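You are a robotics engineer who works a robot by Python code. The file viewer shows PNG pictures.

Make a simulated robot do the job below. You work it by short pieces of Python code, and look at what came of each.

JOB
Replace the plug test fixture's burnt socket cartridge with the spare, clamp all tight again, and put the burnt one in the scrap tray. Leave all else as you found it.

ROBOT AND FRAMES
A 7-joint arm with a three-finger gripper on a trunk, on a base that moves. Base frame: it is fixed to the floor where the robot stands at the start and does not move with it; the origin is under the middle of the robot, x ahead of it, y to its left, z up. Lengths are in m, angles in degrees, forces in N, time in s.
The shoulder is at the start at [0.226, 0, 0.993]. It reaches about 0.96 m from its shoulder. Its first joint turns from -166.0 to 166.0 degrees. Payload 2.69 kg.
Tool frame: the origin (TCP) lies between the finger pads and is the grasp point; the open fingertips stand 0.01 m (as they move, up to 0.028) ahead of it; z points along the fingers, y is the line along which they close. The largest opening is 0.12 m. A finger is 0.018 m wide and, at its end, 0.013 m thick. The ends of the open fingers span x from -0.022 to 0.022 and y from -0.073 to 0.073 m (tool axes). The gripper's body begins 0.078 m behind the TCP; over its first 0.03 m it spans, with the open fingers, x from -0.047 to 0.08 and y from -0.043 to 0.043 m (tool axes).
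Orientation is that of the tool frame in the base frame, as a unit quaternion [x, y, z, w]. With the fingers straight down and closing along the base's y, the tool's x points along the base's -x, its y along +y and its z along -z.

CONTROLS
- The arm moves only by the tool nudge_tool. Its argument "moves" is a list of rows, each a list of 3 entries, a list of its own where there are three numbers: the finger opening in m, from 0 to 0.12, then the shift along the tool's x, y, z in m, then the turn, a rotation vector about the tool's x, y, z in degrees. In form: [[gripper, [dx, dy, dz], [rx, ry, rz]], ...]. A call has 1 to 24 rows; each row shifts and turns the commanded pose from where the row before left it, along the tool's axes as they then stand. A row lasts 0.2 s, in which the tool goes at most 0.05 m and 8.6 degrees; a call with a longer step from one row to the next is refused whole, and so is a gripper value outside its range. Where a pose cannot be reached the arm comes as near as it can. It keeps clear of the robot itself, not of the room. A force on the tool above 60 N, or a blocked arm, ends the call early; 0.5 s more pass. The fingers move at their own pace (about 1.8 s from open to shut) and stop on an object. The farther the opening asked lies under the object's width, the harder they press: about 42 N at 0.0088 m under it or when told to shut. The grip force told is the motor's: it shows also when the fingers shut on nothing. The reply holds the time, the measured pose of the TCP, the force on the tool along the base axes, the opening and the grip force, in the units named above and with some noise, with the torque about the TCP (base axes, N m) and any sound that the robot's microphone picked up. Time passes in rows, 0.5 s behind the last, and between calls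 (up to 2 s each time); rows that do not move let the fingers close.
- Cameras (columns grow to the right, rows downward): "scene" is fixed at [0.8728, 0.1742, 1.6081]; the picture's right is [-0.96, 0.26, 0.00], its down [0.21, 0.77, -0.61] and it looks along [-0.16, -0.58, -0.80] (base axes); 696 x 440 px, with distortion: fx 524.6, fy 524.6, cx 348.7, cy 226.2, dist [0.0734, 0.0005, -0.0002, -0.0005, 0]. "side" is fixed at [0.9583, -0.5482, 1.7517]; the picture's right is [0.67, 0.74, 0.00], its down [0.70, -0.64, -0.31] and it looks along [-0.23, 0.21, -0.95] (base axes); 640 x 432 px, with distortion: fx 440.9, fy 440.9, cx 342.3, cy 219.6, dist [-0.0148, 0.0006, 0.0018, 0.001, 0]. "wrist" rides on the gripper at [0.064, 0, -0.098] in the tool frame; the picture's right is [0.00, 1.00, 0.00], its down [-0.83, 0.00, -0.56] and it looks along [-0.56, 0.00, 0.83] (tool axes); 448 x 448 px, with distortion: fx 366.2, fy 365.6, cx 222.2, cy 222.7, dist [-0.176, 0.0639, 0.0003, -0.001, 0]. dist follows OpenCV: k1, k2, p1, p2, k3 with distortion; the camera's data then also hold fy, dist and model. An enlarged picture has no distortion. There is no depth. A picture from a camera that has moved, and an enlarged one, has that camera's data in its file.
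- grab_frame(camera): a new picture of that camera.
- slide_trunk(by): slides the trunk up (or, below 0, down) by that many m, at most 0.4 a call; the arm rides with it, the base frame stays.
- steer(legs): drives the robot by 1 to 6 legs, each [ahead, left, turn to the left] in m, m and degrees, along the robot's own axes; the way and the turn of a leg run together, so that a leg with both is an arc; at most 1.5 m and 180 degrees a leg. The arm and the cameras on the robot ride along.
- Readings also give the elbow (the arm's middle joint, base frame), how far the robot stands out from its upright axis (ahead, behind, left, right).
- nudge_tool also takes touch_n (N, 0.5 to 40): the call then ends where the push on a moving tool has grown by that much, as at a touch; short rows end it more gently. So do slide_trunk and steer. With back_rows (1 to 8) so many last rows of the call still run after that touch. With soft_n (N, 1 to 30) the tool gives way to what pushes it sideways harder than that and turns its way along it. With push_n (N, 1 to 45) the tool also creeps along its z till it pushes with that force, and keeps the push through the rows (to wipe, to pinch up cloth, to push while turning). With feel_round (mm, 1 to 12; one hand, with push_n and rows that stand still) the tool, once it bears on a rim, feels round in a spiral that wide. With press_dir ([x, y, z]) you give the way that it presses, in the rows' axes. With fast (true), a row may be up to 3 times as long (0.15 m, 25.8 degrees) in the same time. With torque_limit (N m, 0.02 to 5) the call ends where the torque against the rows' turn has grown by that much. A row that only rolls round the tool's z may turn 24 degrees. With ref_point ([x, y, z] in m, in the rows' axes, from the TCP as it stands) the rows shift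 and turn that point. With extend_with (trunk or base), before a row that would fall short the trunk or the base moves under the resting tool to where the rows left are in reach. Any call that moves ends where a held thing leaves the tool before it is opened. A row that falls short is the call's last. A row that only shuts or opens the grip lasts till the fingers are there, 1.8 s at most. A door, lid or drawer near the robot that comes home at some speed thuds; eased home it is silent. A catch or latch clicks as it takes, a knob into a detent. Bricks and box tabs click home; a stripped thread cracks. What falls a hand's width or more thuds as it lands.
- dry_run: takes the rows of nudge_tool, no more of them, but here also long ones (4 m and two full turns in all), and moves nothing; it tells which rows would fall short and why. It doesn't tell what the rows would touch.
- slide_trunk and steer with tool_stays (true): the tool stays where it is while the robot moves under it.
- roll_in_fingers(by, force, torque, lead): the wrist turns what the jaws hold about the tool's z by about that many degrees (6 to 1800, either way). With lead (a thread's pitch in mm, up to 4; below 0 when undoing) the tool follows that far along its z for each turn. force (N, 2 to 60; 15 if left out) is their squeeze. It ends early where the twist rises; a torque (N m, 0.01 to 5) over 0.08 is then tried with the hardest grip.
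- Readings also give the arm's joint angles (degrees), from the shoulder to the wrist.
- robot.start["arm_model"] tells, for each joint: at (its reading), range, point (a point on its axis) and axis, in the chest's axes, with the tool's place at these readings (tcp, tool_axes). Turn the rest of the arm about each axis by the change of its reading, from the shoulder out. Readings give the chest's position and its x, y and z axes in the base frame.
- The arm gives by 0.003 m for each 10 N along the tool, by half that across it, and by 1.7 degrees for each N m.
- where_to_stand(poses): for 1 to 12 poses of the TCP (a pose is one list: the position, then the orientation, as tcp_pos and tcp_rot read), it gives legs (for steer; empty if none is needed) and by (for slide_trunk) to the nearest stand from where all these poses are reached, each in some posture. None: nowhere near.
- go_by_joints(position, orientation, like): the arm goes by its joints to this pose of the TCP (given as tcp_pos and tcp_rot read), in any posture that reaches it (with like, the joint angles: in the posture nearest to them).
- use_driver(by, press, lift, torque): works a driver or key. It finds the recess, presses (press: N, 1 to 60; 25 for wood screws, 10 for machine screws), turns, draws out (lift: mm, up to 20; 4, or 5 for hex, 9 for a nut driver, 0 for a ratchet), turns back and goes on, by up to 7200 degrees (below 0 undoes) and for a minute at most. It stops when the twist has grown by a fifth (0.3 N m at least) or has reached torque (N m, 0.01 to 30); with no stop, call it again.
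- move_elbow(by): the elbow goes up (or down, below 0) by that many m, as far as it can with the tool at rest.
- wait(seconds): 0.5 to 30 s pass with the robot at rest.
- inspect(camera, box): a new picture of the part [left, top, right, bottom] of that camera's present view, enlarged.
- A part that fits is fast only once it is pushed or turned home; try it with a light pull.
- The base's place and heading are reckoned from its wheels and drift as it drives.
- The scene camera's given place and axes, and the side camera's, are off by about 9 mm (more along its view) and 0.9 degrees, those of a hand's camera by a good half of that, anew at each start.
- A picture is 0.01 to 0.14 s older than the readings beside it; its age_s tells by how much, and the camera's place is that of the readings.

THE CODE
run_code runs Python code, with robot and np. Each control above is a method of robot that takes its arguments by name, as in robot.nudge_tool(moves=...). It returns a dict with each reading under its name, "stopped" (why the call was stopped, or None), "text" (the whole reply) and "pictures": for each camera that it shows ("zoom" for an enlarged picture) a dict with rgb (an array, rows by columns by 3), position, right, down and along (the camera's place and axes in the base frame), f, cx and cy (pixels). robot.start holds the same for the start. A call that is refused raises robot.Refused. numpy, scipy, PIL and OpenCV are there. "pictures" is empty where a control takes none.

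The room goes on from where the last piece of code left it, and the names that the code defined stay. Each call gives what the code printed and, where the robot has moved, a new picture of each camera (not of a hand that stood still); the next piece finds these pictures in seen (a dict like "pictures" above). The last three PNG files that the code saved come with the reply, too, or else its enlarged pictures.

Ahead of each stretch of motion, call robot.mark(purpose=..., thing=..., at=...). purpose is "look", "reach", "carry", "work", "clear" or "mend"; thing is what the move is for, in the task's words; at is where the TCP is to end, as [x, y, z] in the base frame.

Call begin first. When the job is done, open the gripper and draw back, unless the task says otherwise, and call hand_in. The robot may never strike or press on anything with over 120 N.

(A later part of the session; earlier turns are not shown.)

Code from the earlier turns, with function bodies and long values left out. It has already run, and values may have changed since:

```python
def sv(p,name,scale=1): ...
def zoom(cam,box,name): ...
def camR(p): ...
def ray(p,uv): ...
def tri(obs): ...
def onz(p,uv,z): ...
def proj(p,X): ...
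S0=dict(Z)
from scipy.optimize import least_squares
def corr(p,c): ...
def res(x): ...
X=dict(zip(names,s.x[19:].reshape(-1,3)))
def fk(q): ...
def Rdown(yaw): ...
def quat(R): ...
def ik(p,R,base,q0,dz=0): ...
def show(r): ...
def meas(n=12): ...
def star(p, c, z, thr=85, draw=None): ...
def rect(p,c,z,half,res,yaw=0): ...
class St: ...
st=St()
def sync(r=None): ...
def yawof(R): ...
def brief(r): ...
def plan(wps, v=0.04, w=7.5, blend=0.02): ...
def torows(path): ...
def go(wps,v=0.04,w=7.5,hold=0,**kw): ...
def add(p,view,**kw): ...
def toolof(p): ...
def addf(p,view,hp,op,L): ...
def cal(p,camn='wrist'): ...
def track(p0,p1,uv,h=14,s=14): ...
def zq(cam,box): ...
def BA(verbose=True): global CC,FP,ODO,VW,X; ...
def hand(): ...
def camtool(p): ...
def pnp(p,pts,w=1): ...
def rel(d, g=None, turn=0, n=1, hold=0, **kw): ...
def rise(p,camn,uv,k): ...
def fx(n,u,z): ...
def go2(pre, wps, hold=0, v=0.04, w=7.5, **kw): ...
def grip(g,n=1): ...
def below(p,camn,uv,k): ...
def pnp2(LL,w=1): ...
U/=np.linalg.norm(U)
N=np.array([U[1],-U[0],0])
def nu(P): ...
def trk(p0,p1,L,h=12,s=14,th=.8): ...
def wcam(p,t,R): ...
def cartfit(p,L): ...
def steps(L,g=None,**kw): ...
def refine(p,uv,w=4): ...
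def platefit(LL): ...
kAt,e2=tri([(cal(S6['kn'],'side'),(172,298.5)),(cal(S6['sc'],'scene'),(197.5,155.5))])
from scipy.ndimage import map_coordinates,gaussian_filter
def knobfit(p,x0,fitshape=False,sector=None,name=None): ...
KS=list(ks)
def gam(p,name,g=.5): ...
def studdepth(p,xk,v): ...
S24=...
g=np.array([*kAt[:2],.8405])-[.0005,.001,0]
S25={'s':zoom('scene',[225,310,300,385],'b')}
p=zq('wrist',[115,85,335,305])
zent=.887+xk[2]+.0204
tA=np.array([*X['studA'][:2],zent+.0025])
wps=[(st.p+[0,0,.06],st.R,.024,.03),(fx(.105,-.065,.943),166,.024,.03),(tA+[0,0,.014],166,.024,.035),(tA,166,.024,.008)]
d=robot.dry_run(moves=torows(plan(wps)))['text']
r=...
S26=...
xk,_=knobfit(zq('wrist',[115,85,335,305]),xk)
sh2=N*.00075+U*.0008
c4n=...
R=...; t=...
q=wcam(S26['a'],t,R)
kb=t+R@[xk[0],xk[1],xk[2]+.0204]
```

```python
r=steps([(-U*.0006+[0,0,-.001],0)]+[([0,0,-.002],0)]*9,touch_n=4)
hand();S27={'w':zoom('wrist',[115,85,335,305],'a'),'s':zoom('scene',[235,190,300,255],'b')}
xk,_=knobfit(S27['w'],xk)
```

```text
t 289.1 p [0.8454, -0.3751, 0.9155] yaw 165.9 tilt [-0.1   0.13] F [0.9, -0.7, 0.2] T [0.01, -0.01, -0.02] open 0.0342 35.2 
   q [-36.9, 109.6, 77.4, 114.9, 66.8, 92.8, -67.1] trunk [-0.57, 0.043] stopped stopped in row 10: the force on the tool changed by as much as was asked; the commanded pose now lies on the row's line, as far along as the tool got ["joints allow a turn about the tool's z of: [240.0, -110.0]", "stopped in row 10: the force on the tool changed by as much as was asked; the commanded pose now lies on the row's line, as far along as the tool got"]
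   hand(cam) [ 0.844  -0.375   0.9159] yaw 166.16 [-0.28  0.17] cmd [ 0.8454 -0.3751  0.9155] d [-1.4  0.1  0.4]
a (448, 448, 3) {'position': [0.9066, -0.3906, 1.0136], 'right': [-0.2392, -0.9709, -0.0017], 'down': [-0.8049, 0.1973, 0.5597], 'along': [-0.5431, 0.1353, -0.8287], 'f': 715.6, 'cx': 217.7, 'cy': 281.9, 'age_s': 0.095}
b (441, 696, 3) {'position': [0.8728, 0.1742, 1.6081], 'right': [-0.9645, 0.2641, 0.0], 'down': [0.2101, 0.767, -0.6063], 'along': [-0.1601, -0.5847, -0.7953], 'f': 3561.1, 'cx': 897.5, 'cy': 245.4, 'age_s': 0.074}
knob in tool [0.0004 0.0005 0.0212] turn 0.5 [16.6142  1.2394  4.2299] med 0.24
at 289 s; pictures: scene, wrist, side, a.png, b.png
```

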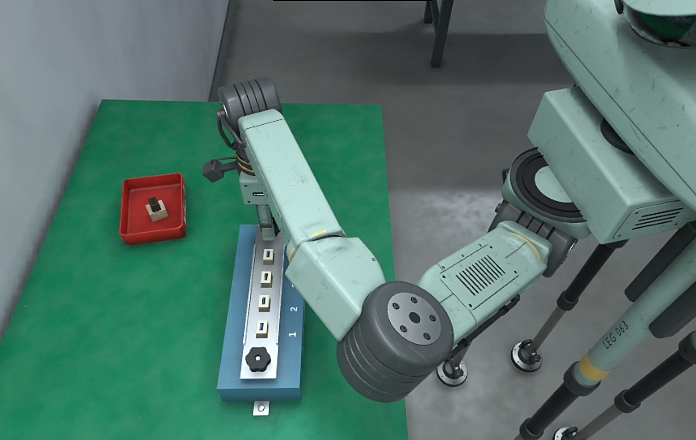

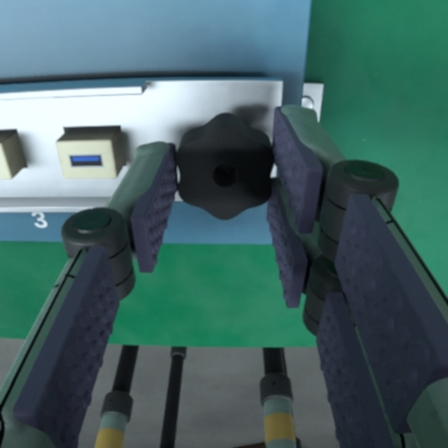

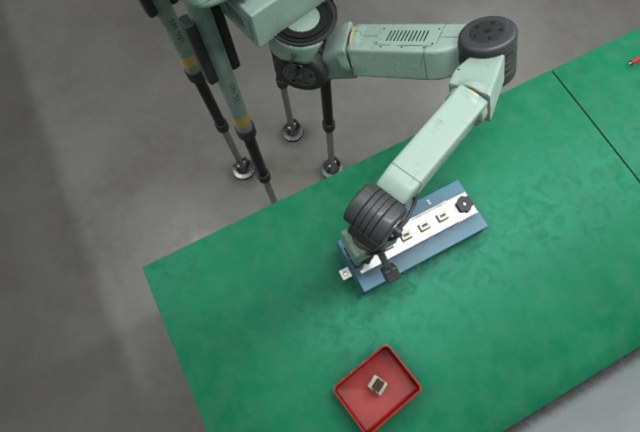

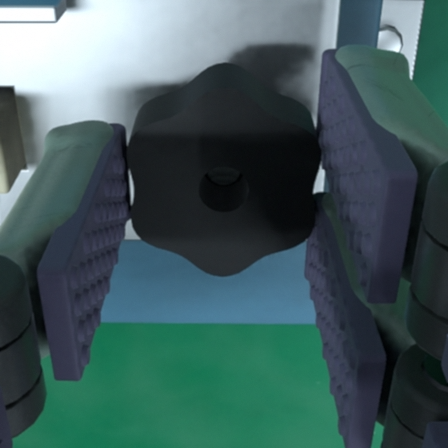

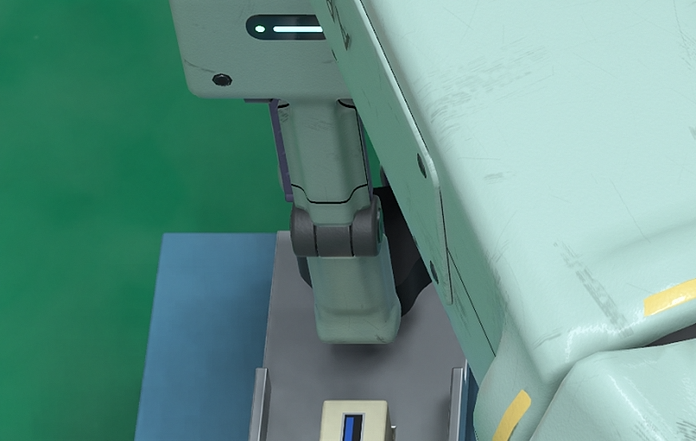

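```python
robot.mark(purpose='work',thing='clamp knob at the socket 4 end: screw tight',at=[*X['studA'][:2].tolist(),.9105])
r=brief(robot.roll_in_fingers(by=1620,force=20,torque=1.0,lead=1.25));sync();st.g=r['opening']
hand();S28={'w':zoom('wrist',[115,85,335,305],'a'),'s':zoom('scene',[235,195,300,260],'b'),'d':zoom('side',[340,215,425,285],'c')}
```

```text
t 357.1 p [0.8445, -0.3756, 0.9103] yaw 97.2 tilt [-0.12  0.56] F [-0.1, -0.1, 0.6] T [0.01, 0.0, 0.01] open 0.0508 0.1 
   q [-36.8, 110.3, 78.6, 115.2, 66.9, 91.6, 1.9] trunk [-0.57, 0.043] stopped it turns too hard, or the strokes slip, at about 0.93 N m ['mean force: [0.6, -0.11, 0.26]', 'fingers rolled: 1493.0', 'strokes: 12', 'stopped: it turns too hard, or the strokes slip, at about 0.93 N m']
   hand(cam) [ 0.8441 -0.3745  0.91  ] yaw 97.30 [-0.09  0.62] cmd [ 0.8445 -0.3756  0.9103] d [-0.4  1.1 -0.3]
a (448, 448, 3) {'position': [0.8524, -0.439, 1.0073], 'right': [-0.9919, -0.1271, 0.0001], 'down': [-0.1048, 0.8189, 0.5642], 'along': [-0.0718, 0.5596, -0.8257], 'f': 715.6, 'cx': 217.7, 'cy': 281.9, 'age_s': 0.073}
b (441, 696, 3) {'position': [0.8728, 0.1742, 1.6081], 'right': [-0.9645, 0.2641, 0.0], 'down': [0.2101, 0.767, -0.6063], 'along': [-0.1601, -0.5847, -0.7953], 'f': 3561.1, 'cx': 897.5, 'cy': 211.4, 'age_s': 0.086}
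c (435, 640, 3) {'position': [0.9583, -0.5482, 1.7517], 'right': [0.6719, 0.7407, 0.0], 'down': [0.7039, -0.6386, -0.311], 'along': [-0.2303, 0.2089, -0.9504], 'f': 2740.2, 'cx': 69.9, 'cy': 28.8, 'age_s': 0.1}
at 357 s; pictures: scene, wrist, side, a.png, b.png, c.png
```

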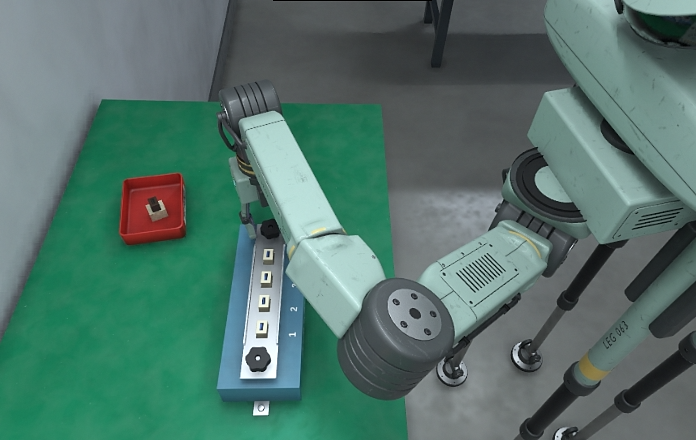

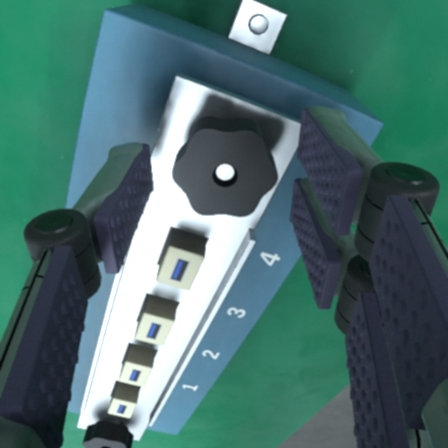

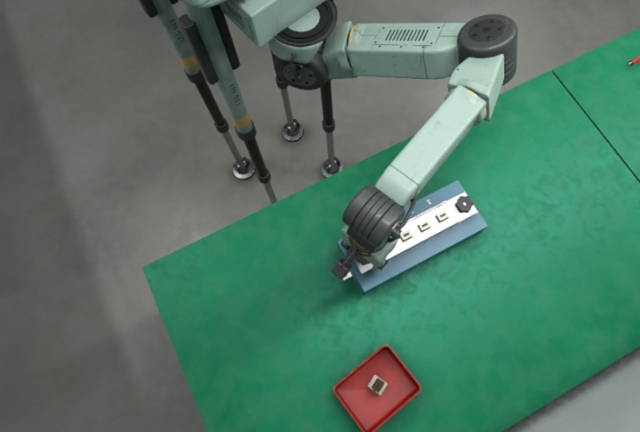

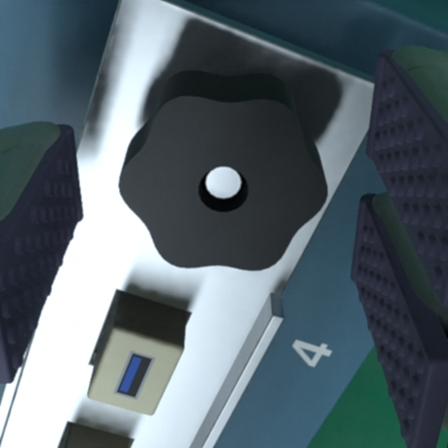

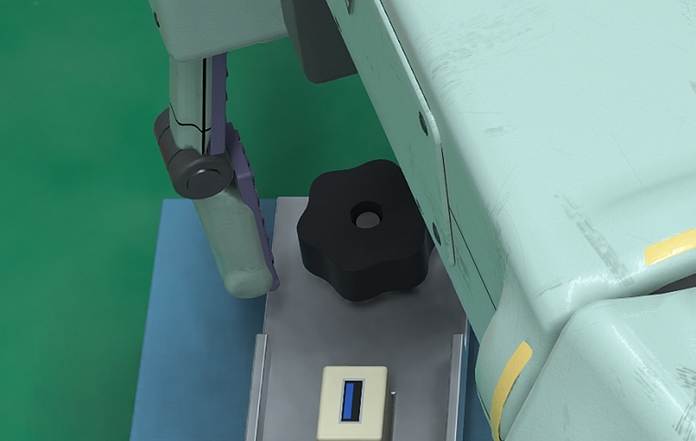

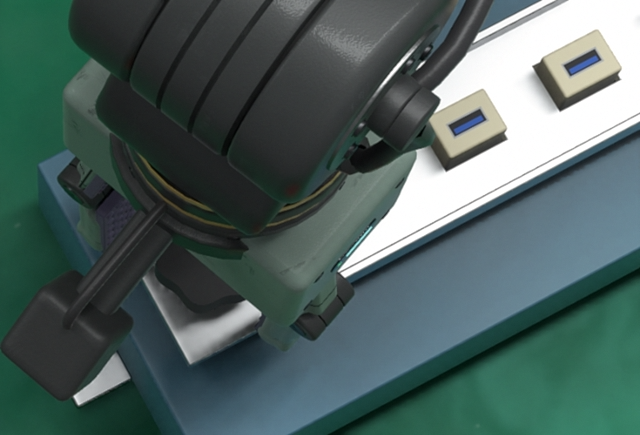

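```python
xk,_=knobfit(S28['w'],[0.0005,0.0004,.021,np.radians(31)]);t,R=toolof(S28['w']);angA=(yawof(R)-np.degrees(xk[3]))%60;print('A lobes',angA)
def fixedfit(p,camn,k,ang):
    q=cal(p,camn);im=gaussian_filter((p['rgb'].astype(float)),(.7,.7,0));c=X[k]
    v=c-q['position'];a0=np.arctan2(v[1],v[0]);th=a0+np.radians(np.arange(-60,61,2));th2=a0+np.radians(np.arange(-110,111,6));n=len(th)
    def pts(x):
        r=KS[0]+x[2]+KS[1]*np.cos(6*(th-x[1]));r2=KS[2]-x[3]
        return proj(q,np.r_[np.c_[r*np.cos(th),r*np.sin(th),0*th],np.c_[r2*np.cos(th2),r2*np.sin(th2),0*th2]]+c+[0,0,x[0]]+x[4]*np.array([-np.sin(a0),np.cos(a0),0]))
    x=np.array([0,np.radians(ang),0,0,0.])
    for rng in (3,2):
        uv=pts(x);T=np.r_[np.gradient(uv[:n],axis=0),np.gradient(uv[n:],axis=0)];Nn=np.c_[T[:,1],-T[:,0]];Nn/=np.linalg.norm(Nn,axis=1)[:,None]
        s=np.arange(-rng,rng+.01,.05);S=uv[:,None]+Nn[:,None]*s[None,:,None]
        G=sum(np.gradient(map_coordinates(im[...,c_],[S[...,1],S[...,0]],order=3),axis=1)**2 for c_ in range(3));E=uv+Nn*s[G.argmax(1)][:,None]
        r=least_squares(lambda y:np.r_[((pts(y)-E)*Nn).sum(1),y[2:4]/1e-6],x,x_scale=.001,loss='cauchy',f_scale=.3);x=r.x
    print(k,camn,'dz mm %.3f'%(x[0]*1000),'ang %.1f'%np.degrees(x[1]),'lat %.2f'%(x[4]*1000),'med %.2f'%np.median(np.abs(r.fun)),'hole mean res %.2f'%np.mean(r.fun[n:-2]))
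fixedfit(S0['a'],'scene','kB',15.7);fixedfit(S25['s'],'scene','kB',47.5)
pa=zq('scene',[225,310,300,385]);fixedfit(pa,'scene','kB',47.5)
fixedfit(S0['e'],'side','kB',15.7);pe=zq('side',[405,180,490,250]);fixedfit(pe,'side','kB',47.5)
fixedfit(S0['b'],'scene','kA',15.7);pb=zq('scene',[235,212,310,292]);fixedfit(pb,'scene','kA',angA)
```

```text
knob in tool [0.0007 0.0004 0.0206] turn 32.7 [16.6142  1.2394  4.2299] med 0.19
A lobes 4.601637680622687
kB scene dz mm 0.041 ang 15.9 lat 0.21 med 0.09 hole mean res 0.10
kB scene dz mm 0.058 ang 47.2 lat 0.21 med 0.06 hole mean res -0.04
kB scene dz mm 0.038 ang 47.2 lat 0.20 med 0.05 hole mean res 0.10
kB side dz mm 1.026 ang 16.0 lat 0.16 med 0.08 hole mean res -0.14
kB side dz mm 1.056 ang 47.3 lat 0.17 med 0.06 hole mean res -0.18
kA scene dz mm 0.016 ang 15.9 lat 0.18 med 0.05 hole mean res -0.02
kA scene dz mm -0.049 ang 4.8 lat 0.18 med 0.09 hole mean res -0.19
at 357 s; pictures: 281_zoom.png, 282_zoom.png, 283_zoom.png
```

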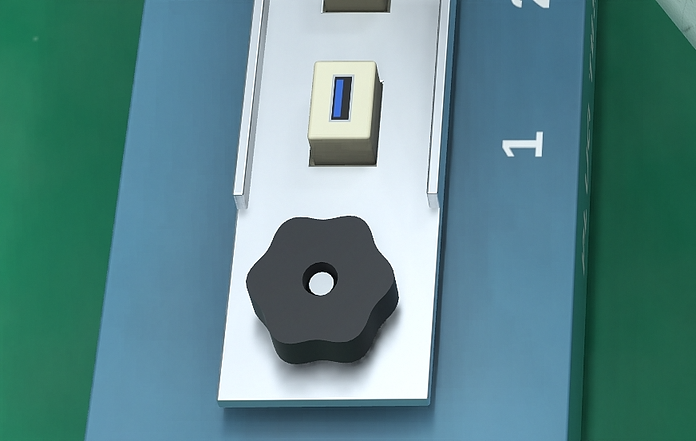

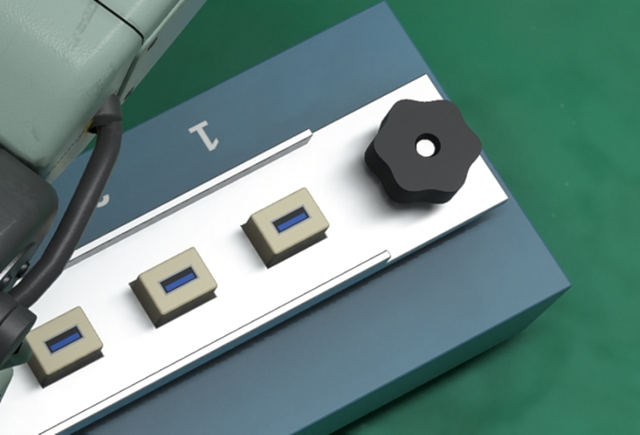

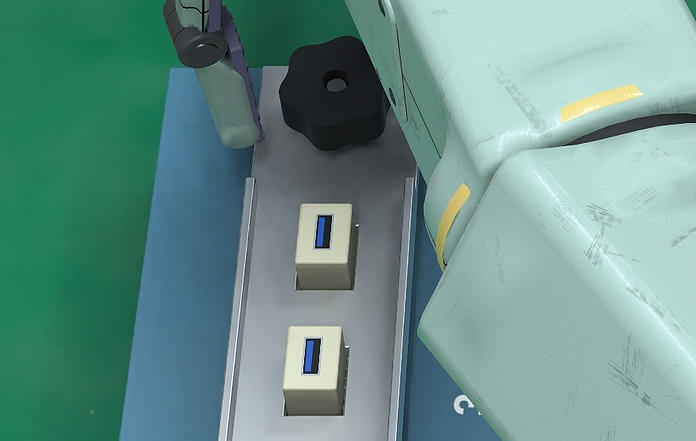

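```python
end=np.array([0.70,-0.47,1.03])
robot.mark(purpose='clear',thing='plug test fixture',at=end.tolist())
wps=[(st.p+[0,0,.04],st.R,.0508,.025),(end,yawof(st.R),.12)]
d=robot.dry_run(moves=torows(plan(wps)))['text'];print(d)
if d.startswith('every'): r=go(wps,hold=2)
zoom('side',[325,165,495,305],'a');zoom('scene',[200,205,330,425],'b');zoom('scene',[105,160,205,260],'c')
fixedfit(S0['d'],'side','kA',15.7);fixedfit(zq('side',[340,215,425,285]),'side','kA',angA)
```

```text
every row is in reach
t 359.4 p [0.6991, -0.4694, 1.0299] yaw 97.1 tilt [-0.08 -0.09] F [-0.1, -0.3, 0.3] T [0.02, -0.02, -0.01] open 0.1198 0.0 
   q [-18.4, 116.0, 60.8, 114.2, 53.5, 102.7, -24.5] trunk [-0.57, 0.043] stopped None ['mean force: [-0.01, -0.09, 0.01]', "joints allow a turn about the tool's z of: [200.0, -150.0]"]
   err mm [-0.9  0.6 -0.1] rows 11
a (435, 640, 3) {'position': [0.9583, -0.5482, 1.7517], 'right': [0.6719, 0.7407, 0.0], 'down': [0.7039, -0.6386, -0.311], 'along': [-0.2303, 0.2089, -0.9504], 'f': 1369.2, 'cx': 109.3, 'cy': 170.0, 'age_s': 0.081}
b (441, 696, 3) {'position': [0.8728, 0.1742, 1.6081], 'right': [-0.9645, 0.2641, 0.0], 'down': [0.2101, 0.767, -0.6063], 'along': [-0.1601, -0.5847, -0.7953], 'f': 1060.4, 'cx': 515.9, 'cy': 42.8, 'age_s': 0.1}
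c (441, 696, 3) {'position': [0.8728, 0.1742, 1.6081], 'right': [-0.9645, 0.2641, 0.0], 'down': [0.2101, 0.767, -0.6063], 'along': [-0.1601, -0.5847, -0.7953], 'f': 2327.7, 'cx': 1196.5, 'cy': 291.5, 'age_s': 0.1}
kA side dz mm 0.513 ang 15.9 lat 0.00 med 0.06 hole mean res -0.21
kA side dz mm 0.442 ang 4.7 lat 0.01 med 0.07 hole mean res -0.20
at 359 s; pictures: scene, wrist, side, a.png, b.png, c.png
```

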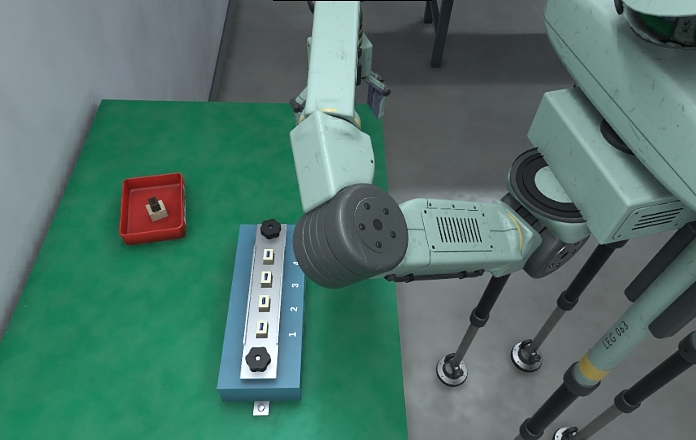

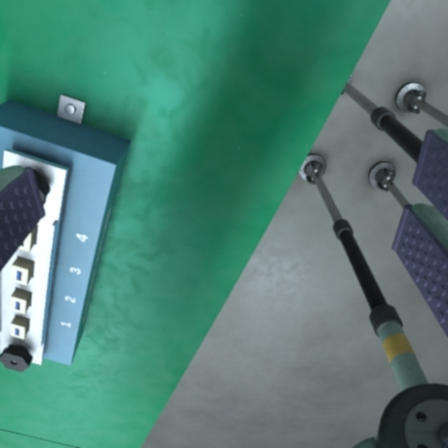

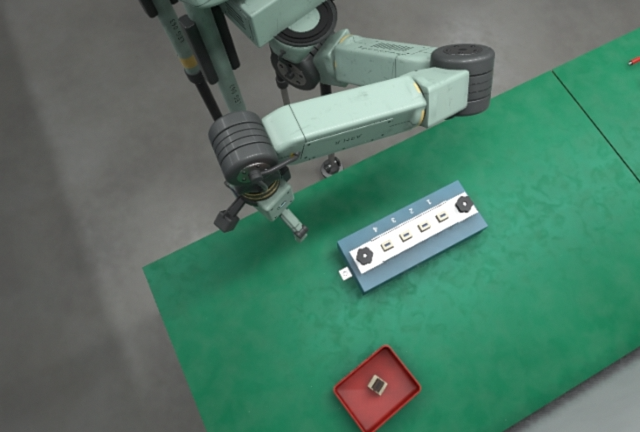

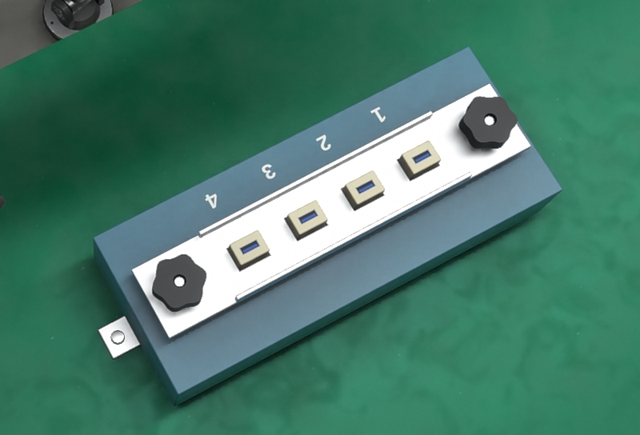

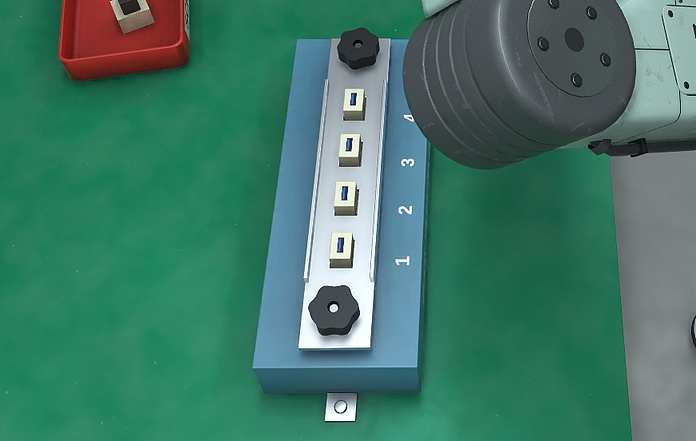

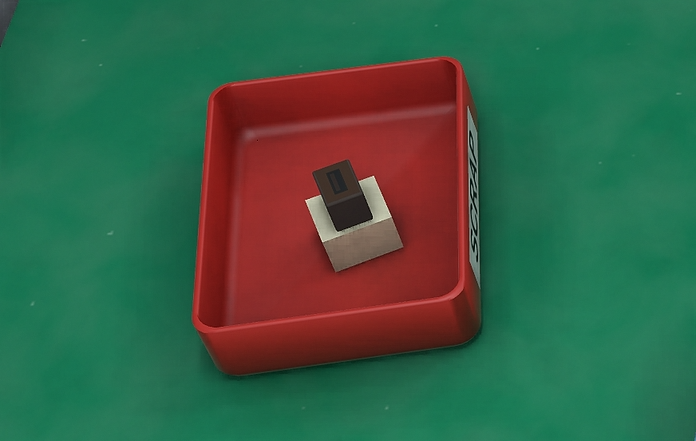

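Request:
hand_in()

```text
Handed in.
```

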